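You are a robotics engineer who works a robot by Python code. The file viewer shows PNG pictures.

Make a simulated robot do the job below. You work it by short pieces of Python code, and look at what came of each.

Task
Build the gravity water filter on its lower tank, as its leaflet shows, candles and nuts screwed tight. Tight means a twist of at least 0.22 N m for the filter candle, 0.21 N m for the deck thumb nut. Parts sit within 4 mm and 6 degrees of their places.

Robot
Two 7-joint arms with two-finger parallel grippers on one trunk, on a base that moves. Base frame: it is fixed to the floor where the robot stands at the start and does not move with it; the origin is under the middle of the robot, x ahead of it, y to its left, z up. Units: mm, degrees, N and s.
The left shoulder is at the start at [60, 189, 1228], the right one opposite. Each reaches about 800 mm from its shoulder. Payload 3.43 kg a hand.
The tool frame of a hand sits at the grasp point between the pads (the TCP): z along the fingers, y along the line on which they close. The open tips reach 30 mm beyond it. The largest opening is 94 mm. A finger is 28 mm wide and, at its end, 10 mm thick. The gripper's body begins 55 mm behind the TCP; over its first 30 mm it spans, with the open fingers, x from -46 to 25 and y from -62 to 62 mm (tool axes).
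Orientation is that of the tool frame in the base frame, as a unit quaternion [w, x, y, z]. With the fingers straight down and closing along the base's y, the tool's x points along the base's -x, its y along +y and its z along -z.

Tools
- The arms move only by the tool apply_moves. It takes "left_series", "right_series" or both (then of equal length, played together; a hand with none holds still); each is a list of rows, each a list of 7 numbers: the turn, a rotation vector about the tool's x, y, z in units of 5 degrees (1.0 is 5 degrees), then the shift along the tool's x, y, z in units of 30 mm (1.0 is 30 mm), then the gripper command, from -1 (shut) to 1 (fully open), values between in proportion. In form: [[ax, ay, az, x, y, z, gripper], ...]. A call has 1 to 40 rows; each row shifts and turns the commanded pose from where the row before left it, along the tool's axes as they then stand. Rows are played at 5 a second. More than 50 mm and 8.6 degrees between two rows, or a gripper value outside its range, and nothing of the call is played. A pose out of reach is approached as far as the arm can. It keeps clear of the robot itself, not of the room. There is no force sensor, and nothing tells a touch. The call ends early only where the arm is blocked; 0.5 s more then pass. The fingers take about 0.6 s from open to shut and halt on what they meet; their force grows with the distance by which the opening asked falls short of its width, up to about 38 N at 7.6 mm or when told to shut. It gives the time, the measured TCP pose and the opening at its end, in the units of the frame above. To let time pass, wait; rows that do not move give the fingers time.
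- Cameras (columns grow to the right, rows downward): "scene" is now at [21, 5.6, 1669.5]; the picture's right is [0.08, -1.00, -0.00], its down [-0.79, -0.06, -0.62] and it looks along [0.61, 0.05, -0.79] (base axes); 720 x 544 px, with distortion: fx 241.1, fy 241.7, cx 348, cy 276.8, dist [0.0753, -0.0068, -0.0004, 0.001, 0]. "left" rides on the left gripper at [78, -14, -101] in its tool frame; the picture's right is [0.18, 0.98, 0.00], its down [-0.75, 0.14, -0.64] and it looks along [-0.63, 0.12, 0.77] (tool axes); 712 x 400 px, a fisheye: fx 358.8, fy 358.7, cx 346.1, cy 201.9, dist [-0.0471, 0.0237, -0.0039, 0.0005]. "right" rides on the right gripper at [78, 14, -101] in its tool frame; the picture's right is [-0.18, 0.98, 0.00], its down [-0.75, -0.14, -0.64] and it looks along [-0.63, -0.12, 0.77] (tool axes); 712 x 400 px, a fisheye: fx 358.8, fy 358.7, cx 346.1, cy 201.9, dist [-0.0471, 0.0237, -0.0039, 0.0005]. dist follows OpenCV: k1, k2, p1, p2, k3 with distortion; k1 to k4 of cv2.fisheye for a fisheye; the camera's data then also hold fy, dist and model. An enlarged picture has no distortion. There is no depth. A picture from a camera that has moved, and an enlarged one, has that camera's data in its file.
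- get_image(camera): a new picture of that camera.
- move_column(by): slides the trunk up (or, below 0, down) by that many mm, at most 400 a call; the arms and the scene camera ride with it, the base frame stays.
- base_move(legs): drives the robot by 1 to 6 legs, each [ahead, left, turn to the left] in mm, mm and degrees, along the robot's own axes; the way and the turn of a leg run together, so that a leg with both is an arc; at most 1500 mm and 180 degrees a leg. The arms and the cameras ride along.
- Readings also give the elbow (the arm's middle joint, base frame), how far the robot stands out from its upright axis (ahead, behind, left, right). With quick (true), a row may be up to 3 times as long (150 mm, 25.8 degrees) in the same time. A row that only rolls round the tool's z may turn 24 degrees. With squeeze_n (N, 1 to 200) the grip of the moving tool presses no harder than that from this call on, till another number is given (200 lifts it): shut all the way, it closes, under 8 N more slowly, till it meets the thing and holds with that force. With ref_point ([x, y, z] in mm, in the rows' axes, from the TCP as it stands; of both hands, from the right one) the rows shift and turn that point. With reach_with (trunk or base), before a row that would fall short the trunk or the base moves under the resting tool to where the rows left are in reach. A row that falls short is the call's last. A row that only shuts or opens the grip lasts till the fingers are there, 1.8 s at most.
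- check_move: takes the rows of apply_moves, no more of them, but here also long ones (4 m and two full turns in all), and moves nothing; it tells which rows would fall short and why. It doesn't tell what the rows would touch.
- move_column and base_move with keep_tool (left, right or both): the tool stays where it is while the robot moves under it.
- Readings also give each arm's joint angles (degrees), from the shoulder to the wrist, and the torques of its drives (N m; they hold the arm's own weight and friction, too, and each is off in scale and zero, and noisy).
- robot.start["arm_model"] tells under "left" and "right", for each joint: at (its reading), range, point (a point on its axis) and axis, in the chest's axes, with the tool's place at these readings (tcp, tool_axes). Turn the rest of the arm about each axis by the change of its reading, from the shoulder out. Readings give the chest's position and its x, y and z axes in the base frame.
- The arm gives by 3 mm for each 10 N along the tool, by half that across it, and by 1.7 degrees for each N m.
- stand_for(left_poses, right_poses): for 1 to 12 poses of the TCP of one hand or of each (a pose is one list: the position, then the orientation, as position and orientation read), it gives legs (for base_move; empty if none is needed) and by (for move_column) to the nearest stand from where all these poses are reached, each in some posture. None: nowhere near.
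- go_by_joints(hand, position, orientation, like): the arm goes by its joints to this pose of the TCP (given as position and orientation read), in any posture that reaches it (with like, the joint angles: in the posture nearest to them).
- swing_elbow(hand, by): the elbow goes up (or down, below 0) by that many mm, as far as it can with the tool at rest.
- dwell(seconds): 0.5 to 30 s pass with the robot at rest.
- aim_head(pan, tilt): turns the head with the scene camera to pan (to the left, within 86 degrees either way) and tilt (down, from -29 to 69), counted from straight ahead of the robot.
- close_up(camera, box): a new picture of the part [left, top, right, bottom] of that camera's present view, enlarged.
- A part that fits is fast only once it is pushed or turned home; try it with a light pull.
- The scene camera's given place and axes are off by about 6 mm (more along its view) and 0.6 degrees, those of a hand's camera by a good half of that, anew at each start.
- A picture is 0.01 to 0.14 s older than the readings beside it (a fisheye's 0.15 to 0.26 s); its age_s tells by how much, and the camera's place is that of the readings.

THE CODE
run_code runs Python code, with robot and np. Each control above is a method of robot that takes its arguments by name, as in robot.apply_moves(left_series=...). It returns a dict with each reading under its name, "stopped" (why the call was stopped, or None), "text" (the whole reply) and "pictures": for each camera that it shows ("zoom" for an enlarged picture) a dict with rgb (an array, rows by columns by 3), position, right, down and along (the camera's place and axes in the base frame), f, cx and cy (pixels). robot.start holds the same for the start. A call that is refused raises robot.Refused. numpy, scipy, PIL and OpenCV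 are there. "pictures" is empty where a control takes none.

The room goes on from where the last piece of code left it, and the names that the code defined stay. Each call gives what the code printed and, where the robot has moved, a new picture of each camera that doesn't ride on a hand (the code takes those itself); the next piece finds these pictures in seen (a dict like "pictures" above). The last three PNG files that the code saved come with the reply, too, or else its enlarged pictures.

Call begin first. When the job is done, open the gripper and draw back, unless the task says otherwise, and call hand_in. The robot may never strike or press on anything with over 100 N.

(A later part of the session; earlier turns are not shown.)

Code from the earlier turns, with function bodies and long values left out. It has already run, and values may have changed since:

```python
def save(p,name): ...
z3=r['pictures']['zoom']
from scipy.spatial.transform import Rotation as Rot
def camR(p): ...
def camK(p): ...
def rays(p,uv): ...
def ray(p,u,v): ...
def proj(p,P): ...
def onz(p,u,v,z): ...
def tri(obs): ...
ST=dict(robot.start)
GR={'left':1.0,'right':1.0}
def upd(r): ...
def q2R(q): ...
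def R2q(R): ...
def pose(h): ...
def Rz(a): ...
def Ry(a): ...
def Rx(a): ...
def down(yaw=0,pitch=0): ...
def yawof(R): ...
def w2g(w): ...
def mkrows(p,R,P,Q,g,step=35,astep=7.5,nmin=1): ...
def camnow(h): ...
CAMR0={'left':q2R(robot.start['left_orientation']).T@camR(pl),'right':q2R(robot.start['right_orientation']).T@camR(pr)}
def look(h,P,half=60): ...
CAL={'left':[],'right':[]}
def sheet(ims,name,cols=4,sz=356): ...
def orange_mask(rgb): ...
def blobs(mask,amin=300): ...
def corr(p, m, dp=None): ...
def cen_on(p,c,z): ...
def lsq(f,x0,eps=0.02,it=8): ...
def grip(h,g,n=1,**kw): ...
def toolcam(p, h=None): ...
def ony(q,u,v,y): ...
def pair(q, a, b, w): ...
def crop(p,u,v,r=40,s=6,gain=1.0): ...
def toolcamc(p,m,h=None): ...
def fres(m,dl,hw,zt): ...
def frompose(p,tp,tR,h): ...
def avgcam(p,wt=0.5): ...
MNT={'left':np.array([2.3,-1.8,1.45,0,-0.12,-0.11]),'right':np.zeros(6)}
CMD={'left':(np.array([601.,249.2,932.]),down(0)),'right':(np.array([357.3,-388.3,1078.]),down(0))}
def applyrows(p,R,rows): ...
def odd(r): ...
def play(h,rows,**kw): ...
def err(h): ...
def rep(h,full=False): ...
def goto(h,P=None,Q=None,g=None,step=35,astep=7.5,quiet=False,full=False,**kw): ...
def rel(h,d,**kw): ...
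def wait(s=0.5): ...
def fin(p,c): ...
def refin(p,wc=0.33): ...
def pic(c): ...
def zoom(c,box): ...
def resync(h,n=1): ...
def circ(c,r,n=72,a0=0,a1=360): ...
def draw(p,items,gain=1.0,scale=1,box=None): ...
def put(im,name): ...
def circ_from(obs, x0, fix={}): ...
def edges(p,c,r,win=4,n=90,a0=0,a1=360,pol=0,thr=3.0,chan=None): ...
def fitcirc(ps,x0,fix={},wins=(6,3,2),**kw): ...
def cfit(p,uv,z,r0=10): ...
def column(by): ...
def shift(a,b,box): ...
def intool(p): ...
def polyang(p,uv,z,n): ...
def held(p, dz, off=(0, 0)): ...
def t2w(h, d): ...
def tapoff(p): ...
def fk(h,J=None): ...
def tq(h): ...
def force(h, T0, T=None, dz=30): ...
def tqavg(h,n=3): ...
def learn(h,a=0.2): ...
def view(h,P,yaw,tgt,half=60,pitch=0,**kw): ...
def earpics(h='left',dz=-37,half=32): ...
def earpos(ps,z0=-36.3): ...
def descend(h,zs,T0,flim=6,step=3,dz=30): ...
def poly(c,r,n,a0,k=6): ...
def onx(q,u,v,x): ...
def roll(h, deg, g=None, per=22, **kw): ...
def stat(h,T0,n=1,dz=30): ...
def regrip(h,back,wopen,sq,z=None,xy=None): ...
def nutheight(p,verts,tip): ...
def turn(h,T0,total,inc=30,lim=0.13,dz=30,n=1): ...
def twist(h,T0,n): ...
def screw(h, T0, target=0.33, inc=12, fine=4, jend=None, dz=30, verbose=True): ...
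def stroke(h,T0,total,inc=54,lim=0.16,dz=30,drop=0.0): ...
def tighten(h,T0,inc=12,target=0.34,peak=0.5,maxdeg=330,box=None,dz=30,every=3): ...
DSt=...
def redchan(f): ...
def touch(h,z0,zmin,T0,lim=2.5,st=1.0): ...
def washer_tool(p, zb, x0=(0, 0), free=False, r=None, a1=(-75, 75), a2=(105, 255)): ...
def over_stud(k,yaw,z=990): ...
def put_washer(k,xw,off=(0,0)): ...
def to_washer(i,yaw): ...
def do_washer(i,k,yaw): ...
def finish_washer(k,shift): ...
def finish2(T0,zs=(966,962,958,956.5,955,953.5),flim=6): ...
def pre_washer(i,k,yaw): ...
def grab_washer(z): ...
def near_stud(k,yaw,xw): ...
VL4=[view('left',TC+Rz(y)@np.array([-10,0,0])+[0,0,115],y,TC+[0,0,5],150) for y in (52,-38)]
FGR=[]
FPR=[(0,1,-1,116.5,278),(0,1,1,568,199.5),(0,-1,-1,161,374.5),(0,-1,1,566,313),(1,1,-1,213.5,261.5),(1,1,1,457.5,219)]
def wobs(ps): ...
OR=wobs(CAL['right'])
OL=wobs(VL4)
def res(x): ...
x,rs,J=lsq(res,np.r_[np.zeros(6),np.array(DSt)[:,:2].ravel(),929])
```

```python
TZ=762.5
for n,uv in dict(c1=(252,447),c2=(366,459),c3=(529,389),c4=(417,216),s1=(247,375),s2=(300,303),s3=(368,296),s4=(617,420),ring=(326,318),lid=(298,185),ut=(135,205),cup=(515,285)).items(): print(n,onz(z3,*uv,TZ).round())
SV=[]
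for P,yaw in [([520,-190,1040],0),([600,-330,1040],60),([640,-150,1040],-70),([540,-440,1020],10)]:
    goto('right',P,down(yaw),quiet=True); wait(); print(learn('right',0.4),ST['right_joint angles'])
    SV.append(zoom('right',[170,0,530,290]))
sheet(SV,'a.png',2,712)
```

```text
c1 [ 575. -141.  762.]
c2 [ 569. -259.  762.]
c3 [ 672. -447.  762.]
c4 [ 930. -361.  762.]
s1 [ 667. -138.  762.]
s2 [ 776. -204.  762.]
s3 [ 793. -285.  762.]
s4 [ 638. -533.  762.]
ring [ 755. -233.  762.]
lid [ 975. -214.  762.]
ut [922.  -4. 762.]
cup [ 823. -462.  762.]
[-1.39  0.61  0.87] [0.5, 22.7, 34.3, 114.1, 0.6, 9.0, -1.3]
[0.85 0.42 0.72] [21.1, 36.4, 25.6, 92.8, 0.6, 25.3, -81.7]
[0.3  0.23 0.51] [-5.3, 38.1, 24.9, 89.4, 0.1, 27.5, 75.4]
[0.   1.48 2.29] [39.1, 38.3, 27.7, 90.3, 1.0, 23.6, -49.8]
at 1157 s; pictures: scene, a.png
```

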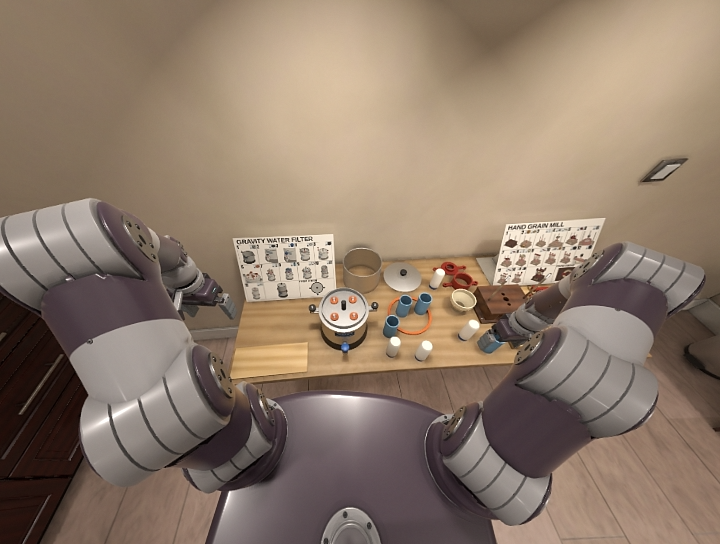

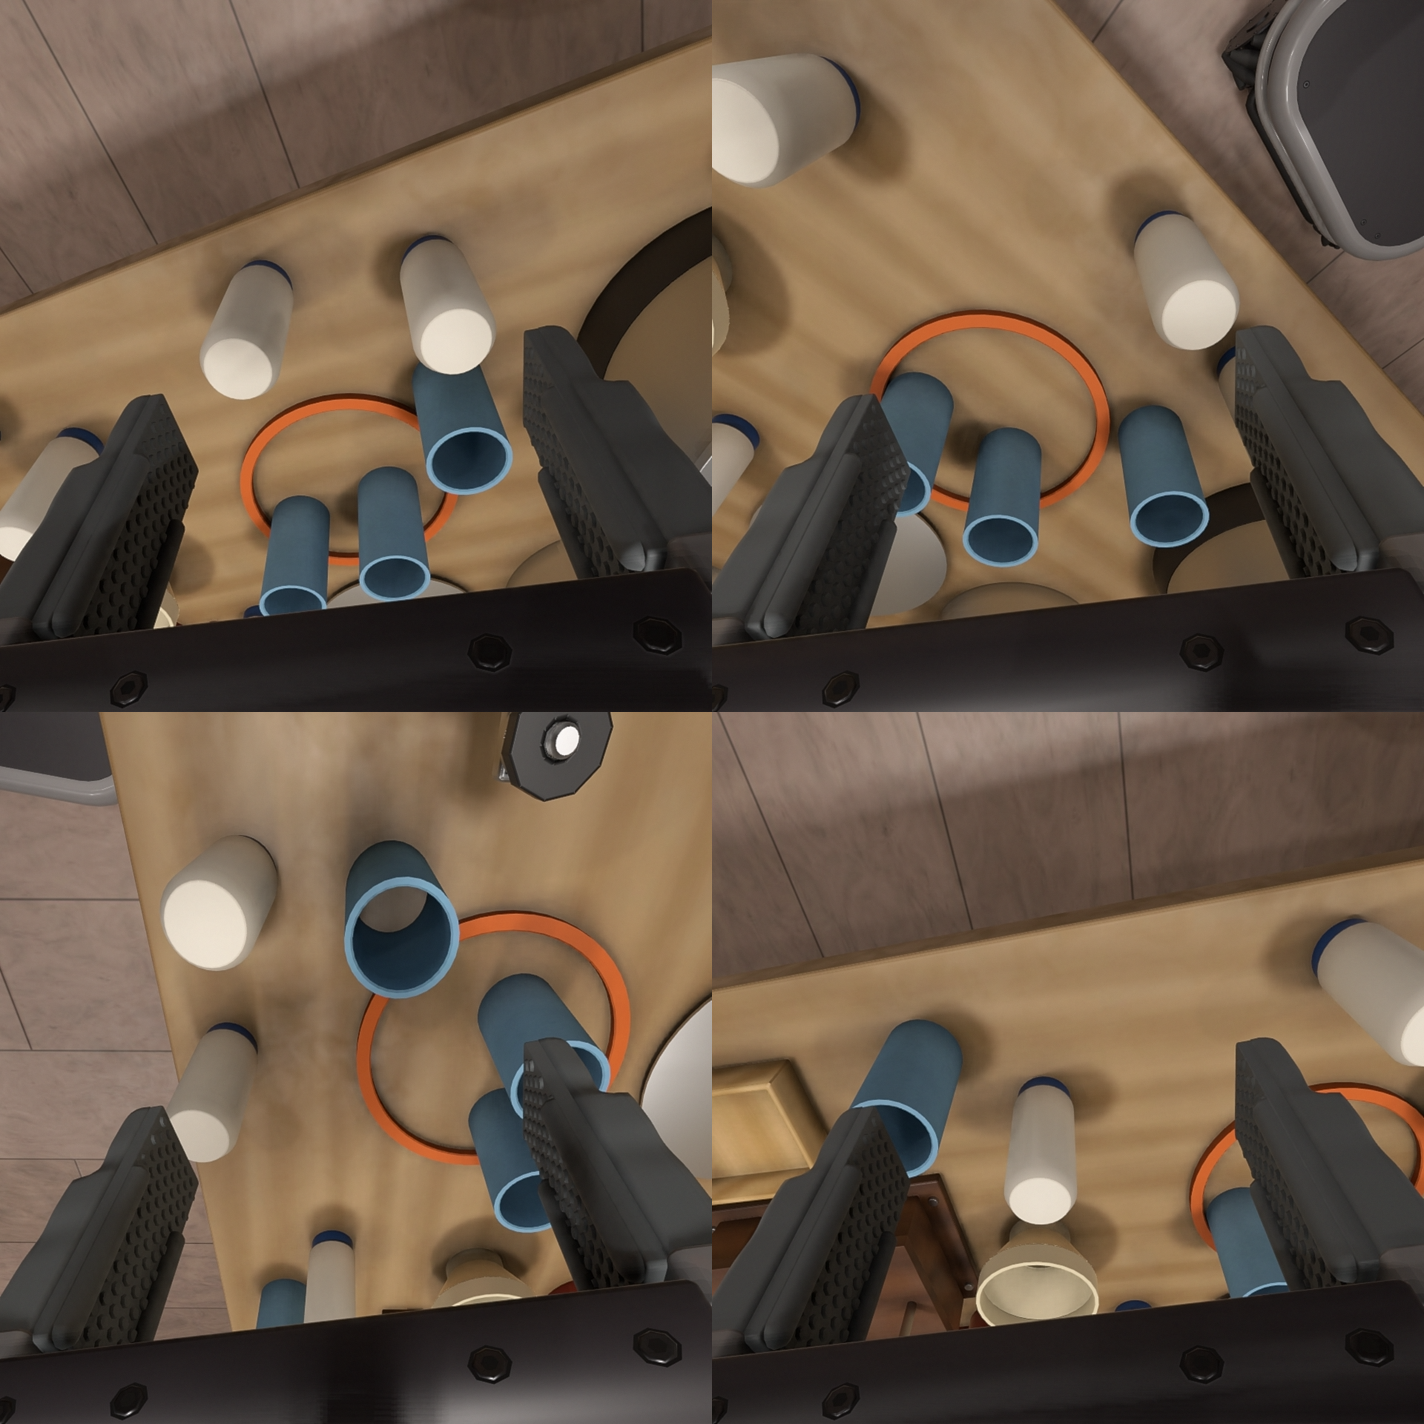

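```python
A,B,C_,D=SV
print('c1 top',tri([(A,455,342),(C_,204,922-712)]))
print('c2 top',tri([(A,239,368),(B,1199-712,315),(C_,201,1136-712)]))
print('c3 top',onz(D,1039-712,1200-712,883))
print('s1 top',tri([(A,469,460),(B,1169-712,519),(C_,402,937-712)]))
print('s2 top',tri([(A,395,578),(B,1001-712,540),(C_,560,1080-712)]))
S1=fitcirc([A,B,C_],[*tri([(A,469,460),(B,1169-712,519),(C_,402,937-712)])[0],27.5],wins=(3,2),pol=-1); print('s1 outer',S1)
print('s1 inner',fitcirc([A,B,C_],[*S1[0][:3],24],wins=(3,2),pol=1))
print('s2 outer',fitcirc([A,B],[*tri([(A,395,578),(B,1001-712,540)])[0][:2],S1[0][2],27.5],{2:S1[0][2]},wins=(3,2),pol=-1))
print('s3',onz(A,293,604,S1[0][2]),onz(C_,533,1202-712,S1[0][2]),'s4',onz(D,895-712,1138-712,S1[0][2]))
RG=fitcirc([B,C_],[750,-230,768,95],wins=(10,4,2),pol=-1,chan=redchan,thr=8); print('ring outer',RG)
print('ring inner',fitcirc([B,C_],[*RG[0][:3],87],wins=(5,3,2),pol=1,chan=redchan,thr=8))
print('c1 base',cfit(A,[(404,262),(412,243),(432,235),(452,242)],762.5),'c2 base',cfit(A,[(244,267),(262,260),(282,267),(293,285)],762.5),cfit(B,[(1136-712,235),(1147-712,217),(1165-712,211),(1185-712,215)],762.5))
```

```text
c1 top (array([ 574.45, -142.92,  874.72]), [0.02, 0.02])
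c2 top (array([ 569.7 , -258.89,  873.54]), [0.94, 1.74, 2.51])
c3 top [ 663.8  -451.53  883.  ]
s1 top (array([ 663.97, -137.83,  862.46]), [0.27, 0.47, 0.71])
s2 top (array([ 768.81, -198.48,  861.72]), [0.72, 0.74, 0.37])
s1 outer (array([ 663.67, -138.39,  864.36,   27.17]), 0.25, 217)
s1 inner (array([ 663.63, -138.49,  863.41,   23.23]), 0.26, 223)
s2 outer (array([ 767.71, -199.58,  864.36,   27.12]), 0.23, 177)
s3 [ 783.45 -283.08  864.36] [ 786.07 -284.81  864.36] s4 [ 632.34 -531.76  864.36]
ring outer (array([ 757.64, -233.1 ,  766.16,   98.6 ]), 0.52, 106)
ring inner (array([ 758.17, -232.73,  763.05,   86.2 ]), 0.29, 116)
c1 base [ 571.34 -142.25  762.5    18.26] c2 base [ 568.03 -256.73  762.5    19.77] [ 567.85 -260.12  762.5    20.06]
at 1157 s; pictures: none, as the robot has not moved
```

```python
def reach(h,P,yaw,pitch=0):
    c=robot.check_move(**{h+'_series':mkrows(*CMD[h],P,down(yaw,pitch),GR[h],100,25)}); return c['text'][:330]
goto('right',[560,-300,1040],down(0),quiet=True)
column(60)
for P in ([711,26,1150],[702,99,1150],[628,90,1150],[702,99,1030],[574,-143,855],[930,-361,860]): print(P,reach('right',P,0))
CAN=[np.array([574.4,-142.9,874.5]),np.array([569.5,-258.9,874.5]),np.array([669,-451,874.5]),np.array([930,-361,874.5])]
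goto('right',[574.4,-142.9,1000],down(0),quiet=True); wait(); print(learn('right',0.5))
goto('right',[574.4,-142.9,920],full=True); wait(); print(learn('right',0.3))
BOXC=[250,0,450,200]
c1=zoom('right',BOXC)
put(draw(c1,[circ(CAN[0],16),circ(CAN[0]-[0,0,8],21.5),circ([*CAN[0][:2],762.5],20)]),'a.png')
```

```text
[] [-936.0, 54.0]
left [ 0.18 -0.72 -0.18]
right [-0.11  2.32 -0.78]
[711, 26, 1150] every row is in reach
[702, 99, 1150] right hand would fall short: row 5 (row 5: joint 6 at its end (1 is at the shoulder); short by 11.0 mm and 0.0 degrees; the last pose is in reach with the trunk moved by 50.0 mm; with reach_with the robot looks for a place from which the rows are in reach)
[628, 90, 1150] every row is in reach
[702, 99, 1030] every row is in reach
[574, -143, 855] every row is in reach
[930, -361, 860] right hand would fall short: row 3, 4, 5 (row 3: joint 6 at its end (1 is at the shoulder); short by 16.0 mm and 0.0 degrees; no clear posture reaches the last pose from here; it does with the base 200.0 mm ahead and 0.0 to the left and the trunk moved by -150.0; with reach_with the robot looks for a place from which the rows ar
[-0.28 -0.04  0.11]
right t 1164.3 cmd [ 574.4 -142.9  920. ] yaw -0.0 err [-1.6  1.9  1.2] [-0.1 -0.1  0. ] w 93.9 T [-0.35, -18.74, -10.0, -2.08, -0.12, -0.04, 0.04] J [-7.6, 60.5, 34.6, 80.9, -2.9, 3.8, 10.7]
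[-1.85  1.02  1.27]
at 1165 s; pictures: scene, a.png
```

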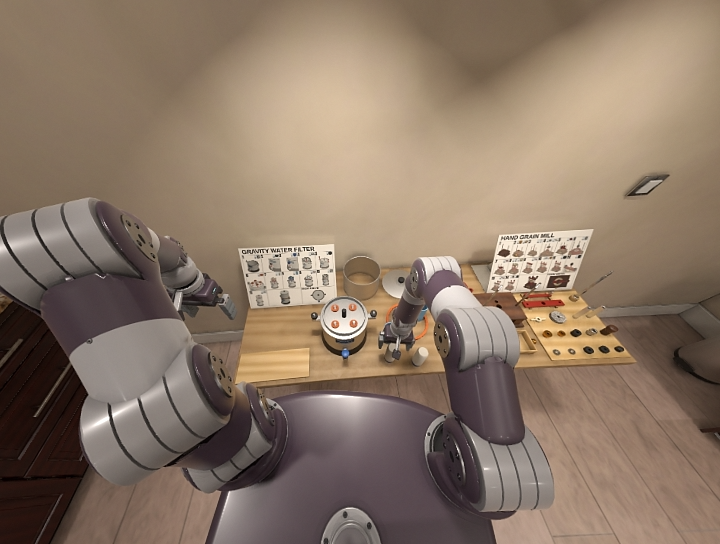

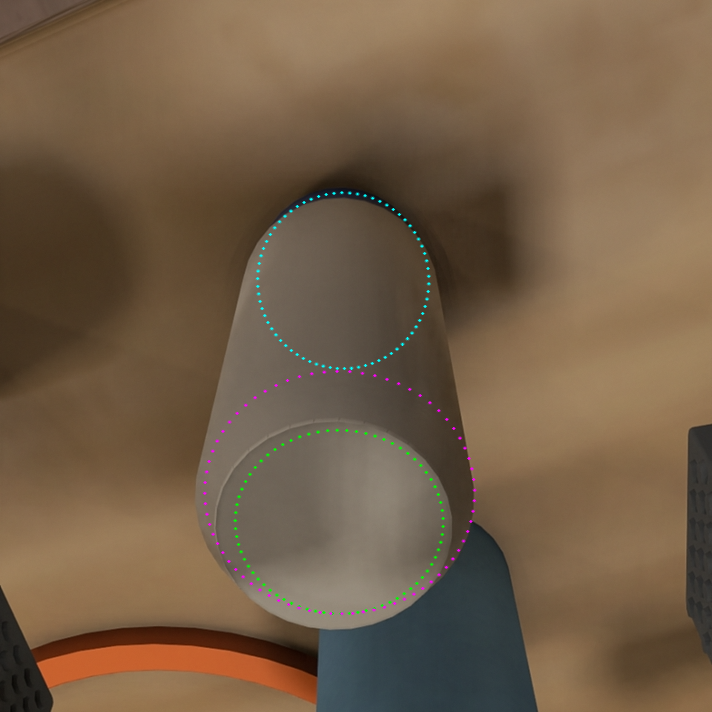

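```python
q=intool(c1); ez=c1['eP'][2]
for zt in (870,874,878,882):
    print(zt,fitcirc([q],[0,0,zt-ez,18],{2:zt-ez},wins=(22,8,3),a0=-70,a1=70))
def side_fit(q,L,Rr):
    # vertical cylinder from points on its two outlines; returns lateral direction data and centre for given radius
    out=[]
    for uv in (L,Rr):
        d=rays(q,uv); a=np.arctan2(d[:,1],d[:,0]); out.append(a.mean())
    mid=(out[0]+out[1])/2; half=abs(out[1]-out[0])/2
    return mid,half
mid,half=side_fit(q,[(246,265),(222,365),(198,470)],[(436,255),(455,370),(474,478)])
for R in (21,21.5,22,22.5): print(R,q['position'][:2]+R/np.sin(half)*np.array([np.cos(mid),np.sin(mid)]))
c2=zoom('right',[310,35,380,85]); put(draw(c2,[circ([*CAN[0][:2],762.5],21)],gain=2),'a.png')
```

```text
870 (array([  4.66,  -2.11, -50.97,  18.8 ]), 0.04, 91)
874 (array([  2.39,  -1.62, -46.97,  18.3 ]), 0.04, 91)
878 (array([  0.13,  -1.14, -42.97,  17.81]), 0.04, 91)
882 (array([ -2.13,  -0.66, -38.97,  17.3 ]), 0.04, 91)
21 [-3.8   0.16]
21.5 [-1.97 -0.22]
22 [-0.13 -0.6 ]
22.5 [ 1.7  -0.98]
at 1165 s; pictures: a.png
```

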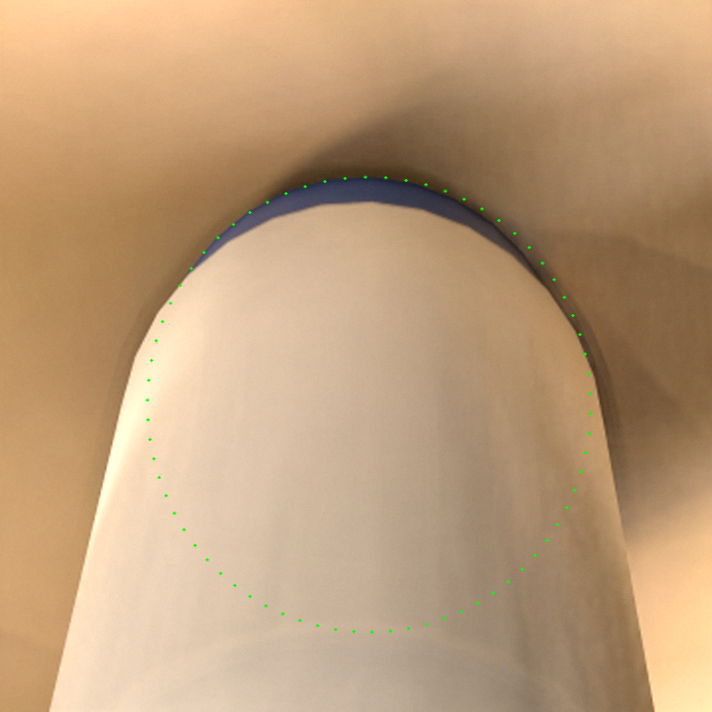

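```python
roll('right',90); wait(); print(learn('right',0.3))
c3=zoom('right',BOXC)
T_=fitcirc([c1,c3],[574,-143,878,17.8],wins=(8,4,2),a0=0,a1=360); print(T_)
put(draw(c3,[circ(T_[0],T_[0][3]),circ([*T_[0][:2],762.5],21),circ([*T_[0][:2],870],22)],gain=1.3),'a.png')
```

```text
[-1.   -0.21 -0.63]
(array([ 574.18, -143.66,  876.28,   18.02]), 0.04, 164)
at 1167 s; pictures: scene, a.png
```

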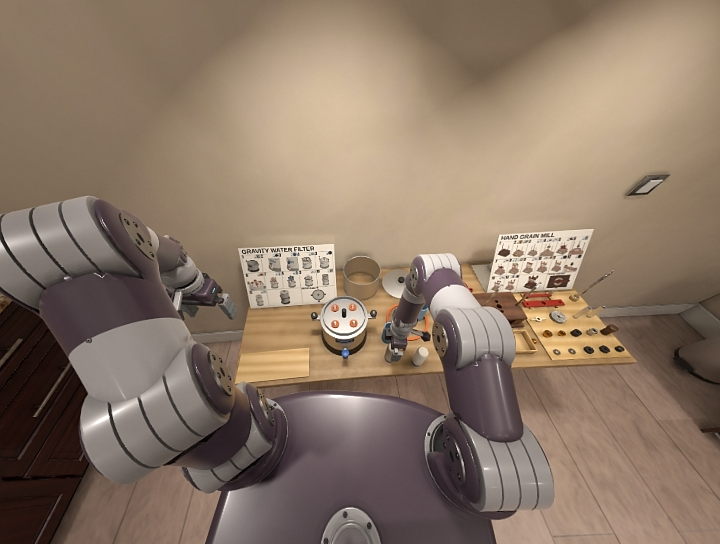

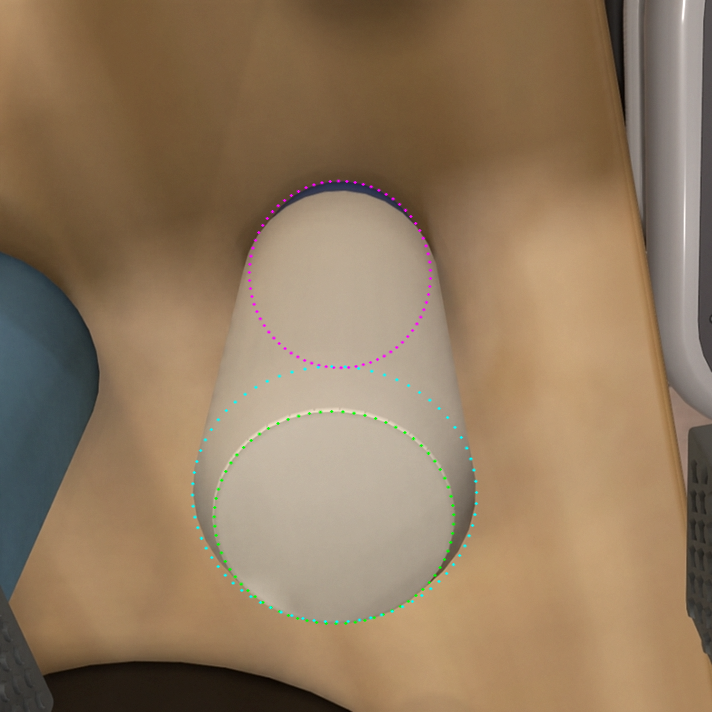

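```python
def top_tool(h,ztop,R=18.0,box=None,wins=(25,8,3),**kw):
    P=CMD[h][0]
    p=look(h,[P[0],P[1],ztop],85) if box is None else zoom(h,box)
    q=intool(p); z=ztop-p['eP'][2]
    x,m,n=fitcirc([q],[0,0,z,R],{2:z,3:R},wins=wins[:2],**kw)
    x2,m2,n2=fitcirc([q],x,{3:R},wins=wins[2:],**kw)
    return x,x2,m,n,p
def pick_candle(c,yaw=0,zg=858,w=64,sq=32):
    goto('right',[c[0],c[1],925],down(yaw),g=w2g(w),quiet=True); wait(); learn('right',0.4)
    for zz in (895,884):
        x,x2,m,n,p=top_tool('right',876.3,a0=-80,a1=80); print('top',x,x2,m,n)
        assert m<0.2 and np.hypot(*x[:2])<6
        P=CMD['right'][0]+t2w('right',[x[0],x[1],0]); P[2]=zz; goto('right',P,step=12,quiet=True); wait()
    x,x2,m,n,p=top_tool('right',876.3,a0=-80,a1=80); print('top',x,x2,m,n)
    P=CMD['right'][0]+t2w('right',[x[0],x[1],0]); P[2]=zg; goto('right',P,step=10,quiet=True); T0=tqavg('right',2)
    a=zoom('right',[230,0,490,260])
    grip('right',-1,squeeze_n=sq); wait(0.5); rep('right'); zg_=(pose('right')[0][2]+CMD['right'][0][2])/2
    rel('right',[0,0,30],step=8,quiet=True); T=tqavg('right',2); print('weight',force('right',T0,T))
    b=zoom('right',[230,0,490,260])
    return a,b,zg_
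a,b,zg=pick_candle(T_[0]); L=zg-762.5; print(L)
sheet([draw(intool(p),[circ([0,0,-L],21),circ([0,0,876.3-zg],18)],gain=1.3) for p in (a,b)],'a.png',2,712)
```

```text
top [  0.66   1.13 -48.75  18.  ] [  0.67   1.08 -48.79  18.  ] 0.04 92
top [  0.18  -1.16 -18.17  18.  ] [  0.01  -1.13 -17.99  18.  ] 0.03 92
top [ 0.69  1.17 -7.87 18.  ] [ 0.16  1.26 -7.33 18.  ] 0.03 91
right t 1176.9 cmd [ 575.1 -143.1  858. ] yaw 0.0 err [-0.  -0.5  1. ] [-0.  -0.   0.2] w 43.7 T [-0.69, -18.28, -8.27, -1.53, -0.17, 0.01, 0.09]
weight [-0.07  0.16  2.73]
96.00000000000011
at 1179 s; pictures: scene, a.png
```

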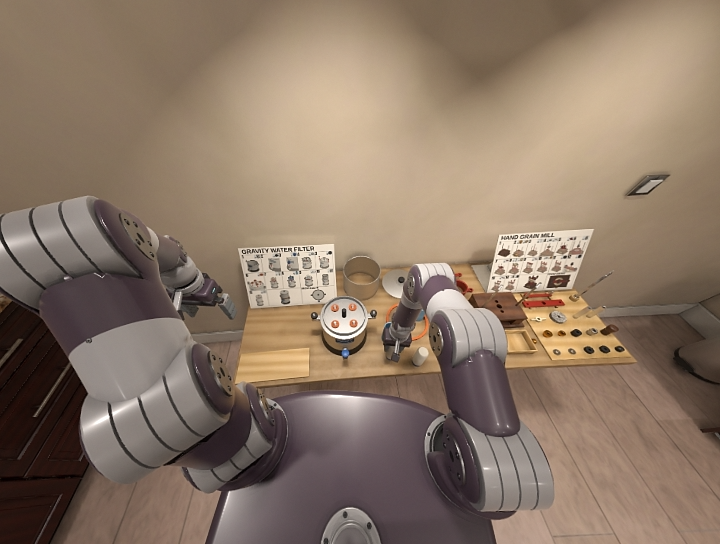

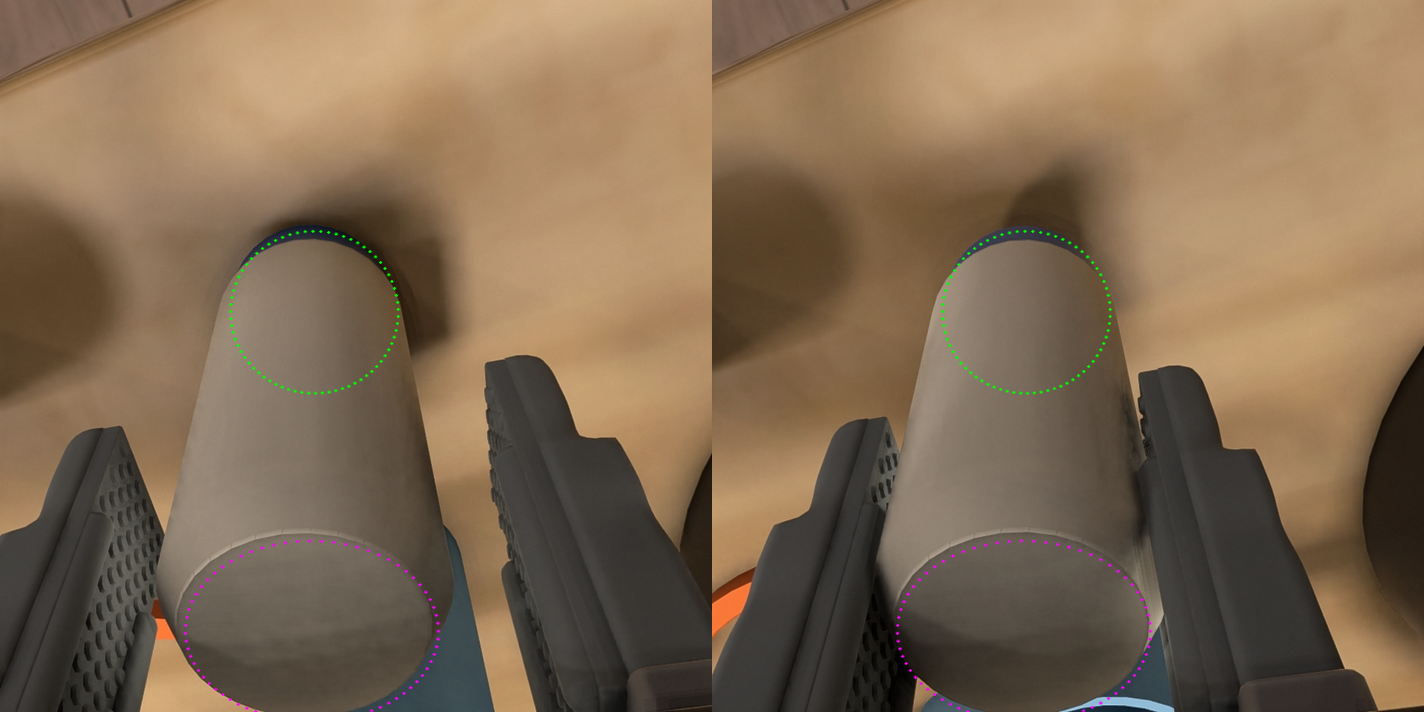

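```python
def bluechan(f): return (f[...,2]-f[...,0])/(f[...,0]+f[...,2]+30)*255
def foot_tool(p,L):
    q=intool(p)
    return fitcirc([q],[0,0,-L,21],{2:-L,3:21.0},wins=(14,6,3),a0=125,a1=215,pol=-1,chan=bluechan,n=60)
print('check on table',foot_tool(c3,c3['eP'][2]-762.5),fitcirc([intool(c3)],[0,0,876.3-c3['eP'][2],18],{2:876.3-c3['eP'][2]},wins=(25,8,3),a0=-80,a1=80))
BOXF=[280,20,400,140]
f1=zoom('right',BOXF); xf=foot_tool(f1,L); print(xf); xf=xf[0]
goto('right',[574,-143,1100],quiet=True); learn('right')
S=DSt[3]
goto('right',[*S[:2],1100],down(0),quiet=True); wait(); print(learn('right',0.5))
def j7to(h,j):
    sg=1 if h=='left' else -1
    roll(h,sg*(j-ST[h+'_joint angles'][6])); wait()
j7to('right',-160); print(learn('right',0.4)); rep('right',True)
P=np.r_[S[:2],941.8+L+35]-t2w('right',[xf[0],xf[1],0]); goto('right',P,step=10); wait(); print(learn('right',0.3))
f2=zoom('right',[280,0,400,120])
sheet([draw(intool(f1),[circ(xf,21)],gain=1.5),draw(f2,[circ([*S[:2],926.5],16),circ([*S[:2],932.2],16)],gain=1.3)],'a.png',2,712)
```

```text
check on table (array([  -0.28,   -0.49, -157.4 ,   21.  ]), 0.1, 62) (array([ -2.02,  -0.33, -43.6 ,  19.17]), 0.15, 78)
(array([ -1.08,  -0.15, -96.  ,  21.  ]), 0.1, 57)
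[-0.52  0.4  -0.07]
[0.56 0.51 0.16]
right t 1186.1 cmd [ 710.9   26.5 1100. ] yaw -176.2 err [ 0.6  0.4 -0.6] [ 0.  -0.1 -0.1] w 43.6 T [-0.25, -24.61, -16.25, -6.73, -0.09, 0.06, 0.04] J [-23.9, 61.2, 9.1, 61.3, -0.1, 48.1, -159.6]
right t 1187.0 cmd [ 709.9   25.9 1072.8] yaw -176.2 err [-0.3 -1.3 -0.9] [ 0.  -0.  -0.1] w 43.6 T [-0.54, -25.57, -15.61, -6.2, -0.11, -0.09, 0.04]
[-0.03 -1.48  0.07]
at 1187 s; pictures: scene, a.png
```

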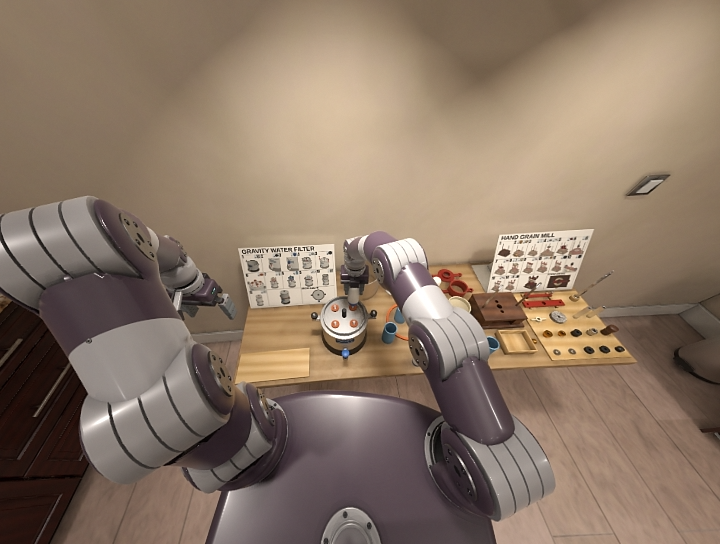

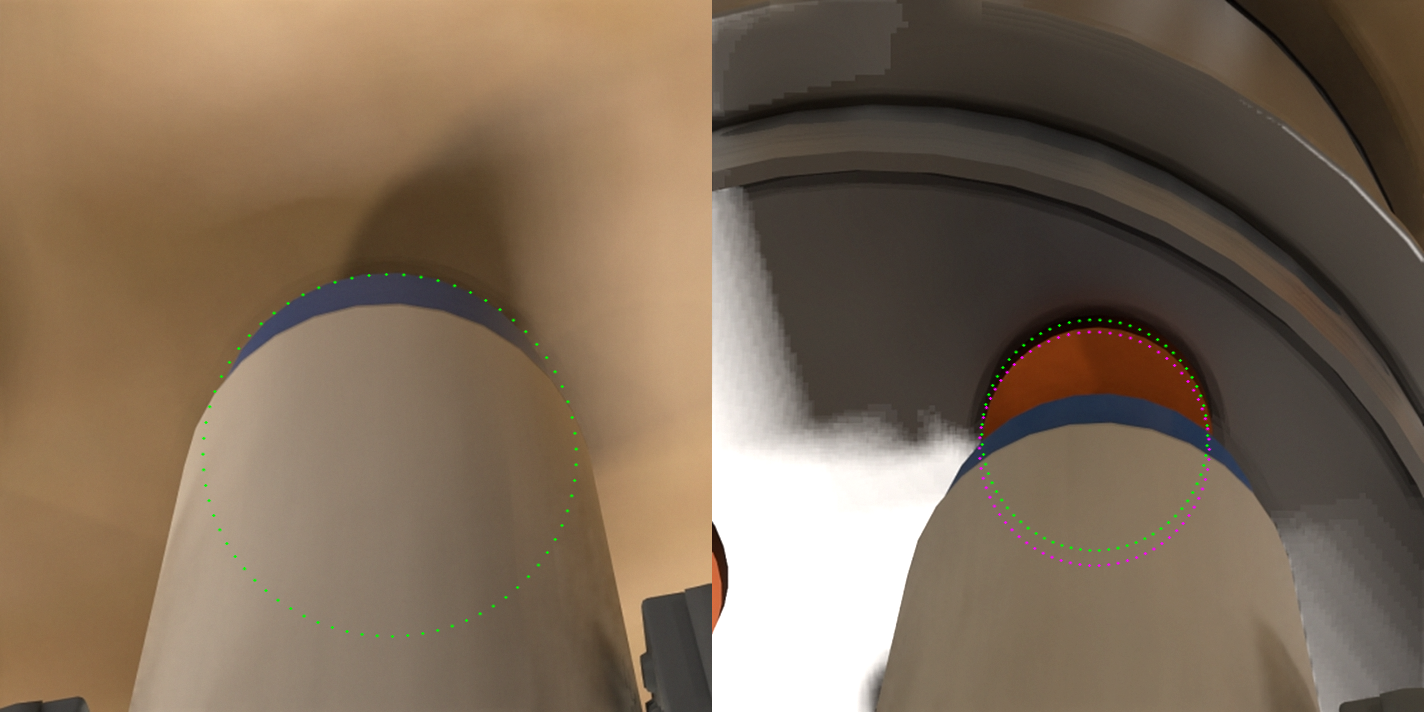

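```python
def redpure(f): return (f[...,0]-f[...,2]*0.5-f[...,1]*0.5)
def washer_below(p,span=50):
    q=intool(p); z=932.2-p['eP'][2]
    return fitcirc([q],[xf[0],xf[1],z,16],{2:z,3:16.06},wins=(14,6,3),a0=168-span,a1=168+span,pol=-1,chan=redpure,n=50)
def align_candle(zs):
    for z in zs:
        p=zoom('right',[280,0,400,120]); xw,m,n=washer_below(p,45); d=xw[:2]-xf[:2]; print('washer',xw,m,n,'d',d)
        assert m<0.25 and np.hypot(*d)<5
        P=CMD['right'][0]+t2w('right',[d[0],d[1],0]); P[2]=z; goto('right',P,step=6,quiet=True); wait()
    return p
p=align_candle([941.8+L+22,941.8+L+14,941.8+L+3]); 
T0=tqavg('right',3); print(T0)
zc=941.8+L
descend('right',zc+np.array([1,-0.5,-2,-3.5,-5,-6.5,-8,-9.5,-11]),T0,flim=3.5,dz=L)
f3=zoom('right',[230,0,490,260])
sheet([draw(p,[],gain=1.3),draw(intool(f3),[circ(xf,21)],gain=1.3)],'a.png',2,712)
```

```text
washer [  -1.19   -0.8  -140.65   16.06] 0.03 52 d [-0.11 -0.65]
washer [  -1.07    0.12 -127.56   16.06] 0.03 52 d [0.01 0.28]
washer [  -1.68    0.17 -119.45   16.06] 0.03 47 d [-0.6   0.33]
[ -0.33 -25.14 -15.71  -6.38  -0.1   -0.03   0.  ]
z 1038.8 F [ 1.1  0.2 -1.7] T7 0.05 err [ 0.   0.  -0.1] [ 0.   0.1 -0.2] w 43.6
z 1037.3 F [0.6 0.2 0.8] T7 -0.00 err [-0.4  0.  -0.5] [ 0.   0.1 -0.2] w 43.6
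z 1035.8 F [0.6 2.  2.4] T7 -0.04 err [-1.3  1.2 -0.1] [-0.1  0.1 -0.2] w 43.6
z 1034.3 F [ 3.1  1.2 -4.6] T7 -0.01 err [-1.3  1.2  1.4] [-0.1  0.1 -0.2] w 43.6
at 1197 s; pictures: scene, a.png
```

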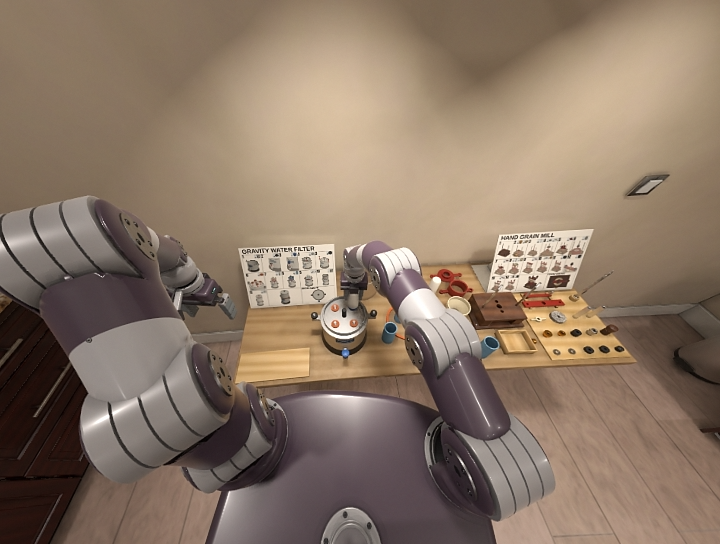

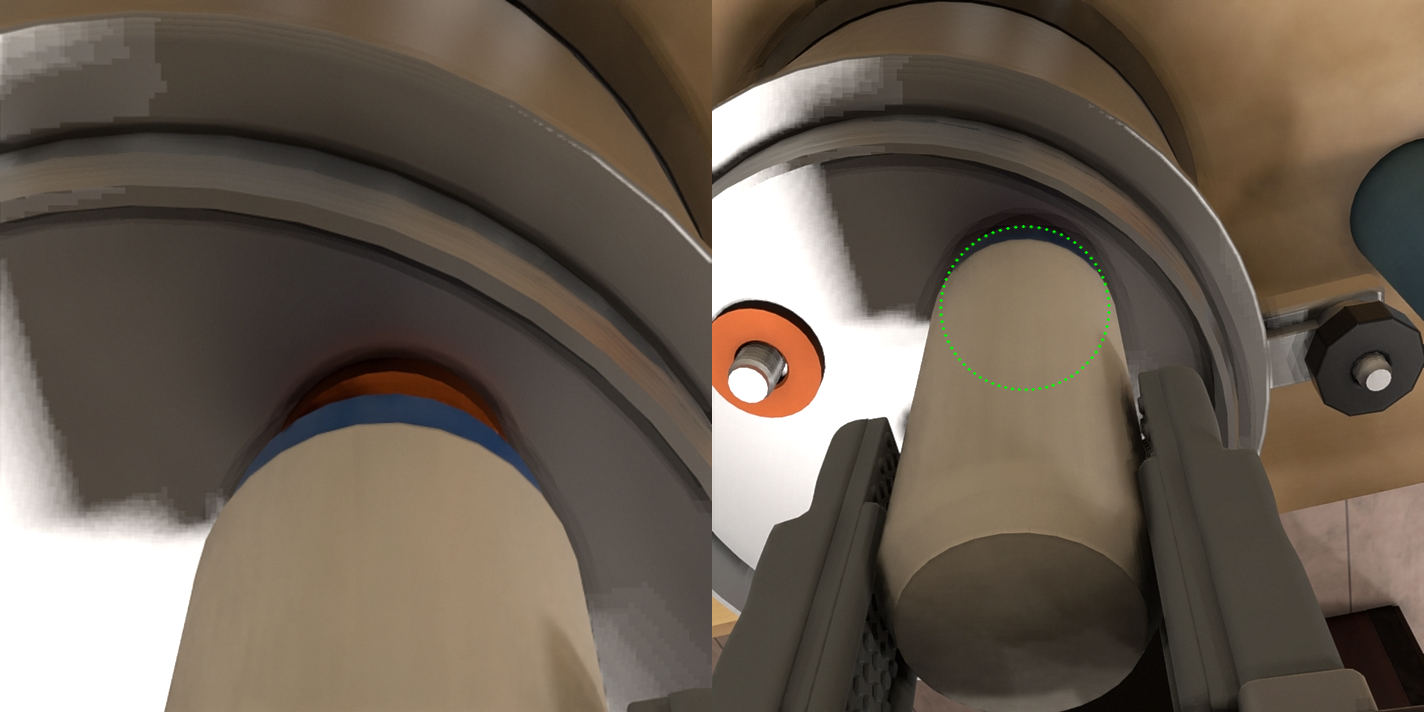

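```python
def rollabout(h,deg,off,drop=0.0,per=8):
    # turn about a vertical line at off (hand-down frame) and sink by drop
    p,R=CMD[h]; c=p+t2w(h,[off[0],off[1],0]); n=int(np.ceil(abs(deg)/per)); rows=[]
    for i in range(1,n+1):
        Q=Rz(deg*i/n); P=c+Q@(CMD[h][0]-c)-[0,0,drop*i/n]; Rn=Q@CMD[h][1]
        rows+=mkrows(p,R,P,Rn,GR[h],40,8.5); p,R=P,Rn
    return play(h,rows)
def cstroke(h,T0,total,off=(0,0),inc=40,lim=0.17,dz=96,pitch=1.75,fz=-3.0,gain=0.15):
    sg=1 if h=='left' else -1; log=[]; done=0; hit=False
    while done<total-1e-6:
        d=min(inc,total-done); r=rollabout(h,-d,off,pitch*d/360); done+=d
        a=tq(h); T=(a+tqavg(h,1))/2; t=-sg*(T-T0)[6]; F=force(h,T0,T,dz)
        log.append((round(ST[h+'_joint angles'][6]),round(float(t),2),F.round().astype(int).tolist(),round(float(pose(h)[0][2]),1),ST[h+'_gripper_width']))
        if t>lim or r['bad'] or np.abs(F).max()>14: hit=True; break
        c=np.r_[-gain*F[:2]*(np.hypot(*F[:2])>2.5),-0.15*(F[2]-fz)*(abs(F[2]-fz)>3)]
        if np.abs(c).max()>0: rel(h,np.clip(c,-0.8,0.8),quiet=True)
    print(log); return hit,done
rel('right',[-0.6,-0.2,0],quiet=True)
hit,done=cstroke('right',T0,322,off=xf[:2],dz=L,fz=-4)
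f3=zoom('right',[230,0,490,260]); put(draw(intool(f3),[circ(xf,21)],gain=1.3),'a.png')
```

```text
[(-120, 0.03, [1, 0, -6], 1035.3, 43.6), (-80, 0.03, [2, 0, -6], 1035.9, 43.6), (-40, -0.01, [1, 0, -3], 1034.7, 43.6), (0, -0.01, [1, 1, -2], 1035.0, 43.6), (40, -0.01, [1, 0, -1], 1034.2, 43.6), (80, 0.03, [3, 1, -1], 1034.3, 43.6), (120, -0.0, [2, 0, 2], 1034.3, 43.6), (160, -0.01, [1, 0, -2], 1034.1, 43.6), (162, 0.06, [1, 0, -2], 1034.1, 43.6)]
at 1213 s; pictures: scene, a.png
```

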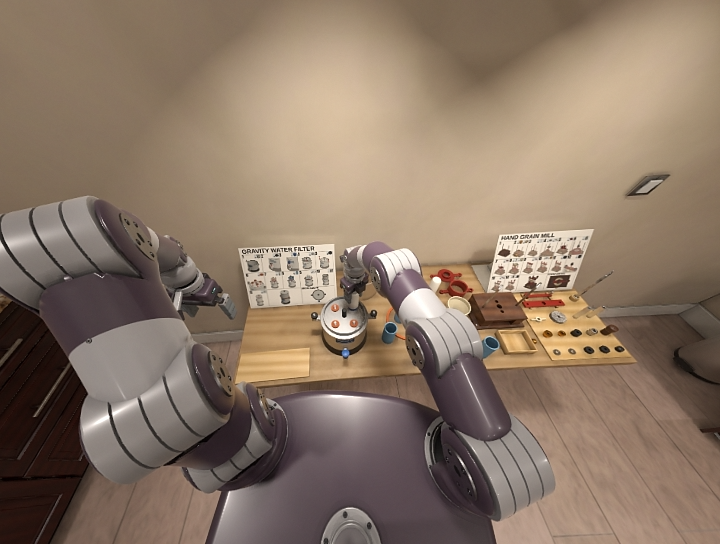

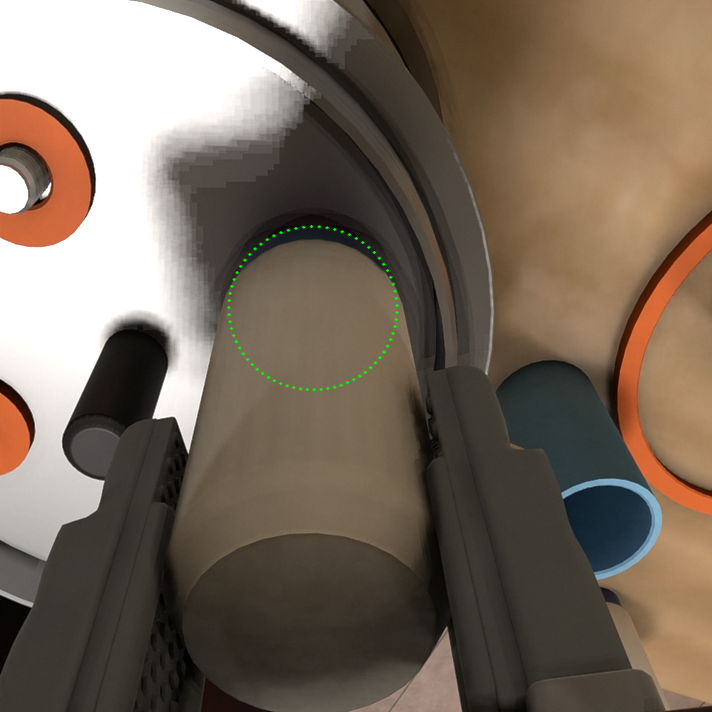

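```python
def pulltest(h,T0,up=3.0,dz=96):
    z0=pose(h)[0][2]; rel(h,[0,0,up],quiet=True); F=force(h,T0,tqavg(h,2),dz); z1=pose(h)[0][2]; rel(h,[0,0,-up+1],quiet=True)
    print('pull',F.round(1),'rose %.1f'%(z1-z0)); return F[2]>2.5
BOXT=[240,120,440,320]
def candle_top(zrel):
    p=zoom('right',BOXT); q=intool(p)
    x,m,n=fitcirc([q],[0,0,zrel,18],{2:zrel,3:18.0},wins=(22,8),a0=110,a1=250)
    x2,m2,n2=fitcirc([q],x,{3:18.0},wins=(4,3),a0=60,a1=300)
    return x2,m2,n2,p
def regrip_candle(back=322,sq=200,zrel=17.8):
    h='right'; grip(h,w2g(56)); roll(h,back); wait(0.5); learn(h,0.5)
    x,m,n,p=candle_top(zrel); print('top',x,m,n,'top z %.1f'%(p['eP'][2]+x[2]))
    ok=m<0.15 and np.hypot(*x[:2])<4 and abs(x[2]-zrel)<5
    assert ok
    rel(h,t2w(h,[x[0],x[1],x[2]-17.8]),quiet=True); T=tqavg(h,3)
    x,m,n,p=candle_top(17.8)
    grip(h,-1,squeeze_n=sq); wait(0.5)
    return T,(x[0],0),p,x
assert pulltest('right',T0,dz=L)
T0,off,p,x=regrip_candle(); print(off,x)
hit,done=cstroke('right',T0,322,off=off,dz=L,fz=-1)
put(draw(intool(p),[circ(x,18)],gain=1.3),'a.png')
```

```text
pull [-0.7 -2.5  6.1] rose 0.0
top [-1.26 -0.49 17.48 18.  ] 0.03 70 top z 1052.1
(np.float64(0.8000954844446453), 0) [ 0.8  -0.45 17.61 18.  ]
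[(-120, -0.06, [0, 0, 1], 1033.2, 43.0), (-80, -0.0, [-2, 0, -1], 1033.9, 43.0), (-40, 0.03, [1, 0, 1], 1033.8, 43.0), (0, 0.01, [1, 0, 1], 1033.6, 43.0), (40, -0.03, [-1, -2, 7], 1033.5, 43.0), (80, 0.06, [0, -2, 5], 1033.3, 42.9), (120, -0.02, [-2, -2, 3], 1032.7, 42.9), (160, -0.03, [-1, 0, -1], 1033.1, 42.9), (162, -0.03, [-3, 0, 0], 1033.0, 42.9)]
at 1242 s; pictures: scene, a.png
```

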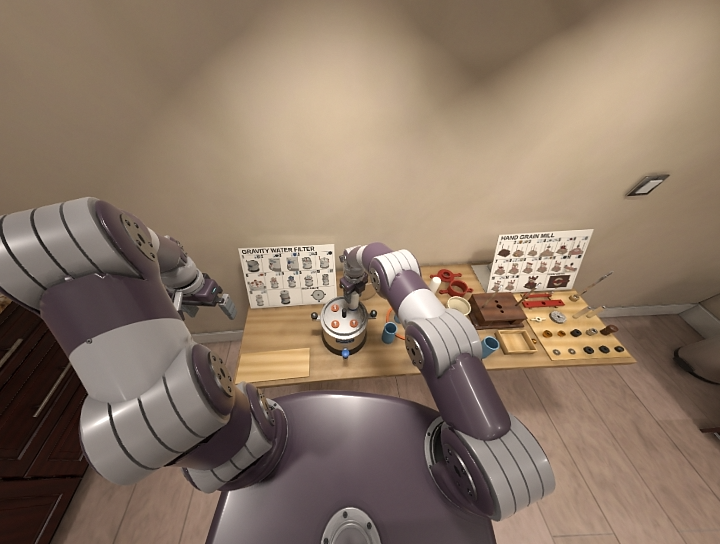

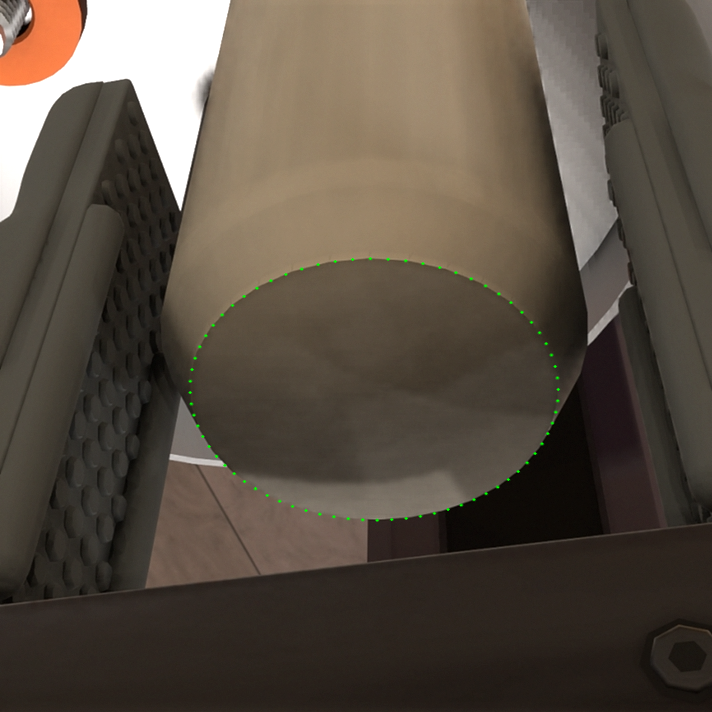

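```python
for i in range(4):
    T0,off,p,x=regrip_candle(); ztop=p['eP'][2]+x[2]
    hit,done=cstroke('right',T0,322,off=off,dz=L,fz=-1,inc=40 if ztop>1049.3 else 14,lim=0.14)
    if hit: break
print(hit,done)
```

```text
top [ 0.82  0.14 19.01 18.  ] 0.03 71 top z 1050.5
[(-120, -0.03, [-3, -1, 0], 1033.2, 43.2), (-80, -0.08, [1, 3, -1], 1032.7, 43.2), (-40, -0.02, [-1, 0, 3], 1032.5, 43.2), (0, 0.06, [-1, -1, 2], 1031.4, 43.2), (40, 0.06, [-1, -1, 2], 1031.2, 43.2), (80, -0.04, [-2, -2, 4], 1032.1, 43.2), (120, -0.03, [0, -1, 6], 1031.9, 43.2), (160, -0.02, [0, -1, 2], 1032.2, 43.2), (162, -0.03, [2, 0, -1], 1032.2, 43.2)]
top [ 0.    0.41 17.7  18.  ] 0.03 73 top z 1048.9
[(-146, 0.05, [1, -1, 1], 1030.5, 43.5), (-132, 0.09, [1, -1, 1], 1030.4, 43.5), (-118, 0.1, [1, -1, 1], 1030.3, 43.5), (-104, 0.02, [1, -2, 0], 1030.3, 43.5), (-90, -0.12, [-1, 0, -1], 1030.2, 43.5), (-76, 0.02, [1, 0, 0], 1030.2, 43.5), (-62, -0.06, [1, 1, 0], 1030.1, 43.5), (-48, 0.13, [0, 1, 1], 1030.1, 43.5), (-35, 0.2, [1, 1, 0], 1030.0, 43.5)]
True 126
at 1288 s; pictures: scene, 2207_zoom.png, 2238_zoom.png, 2243_zoom.png
```

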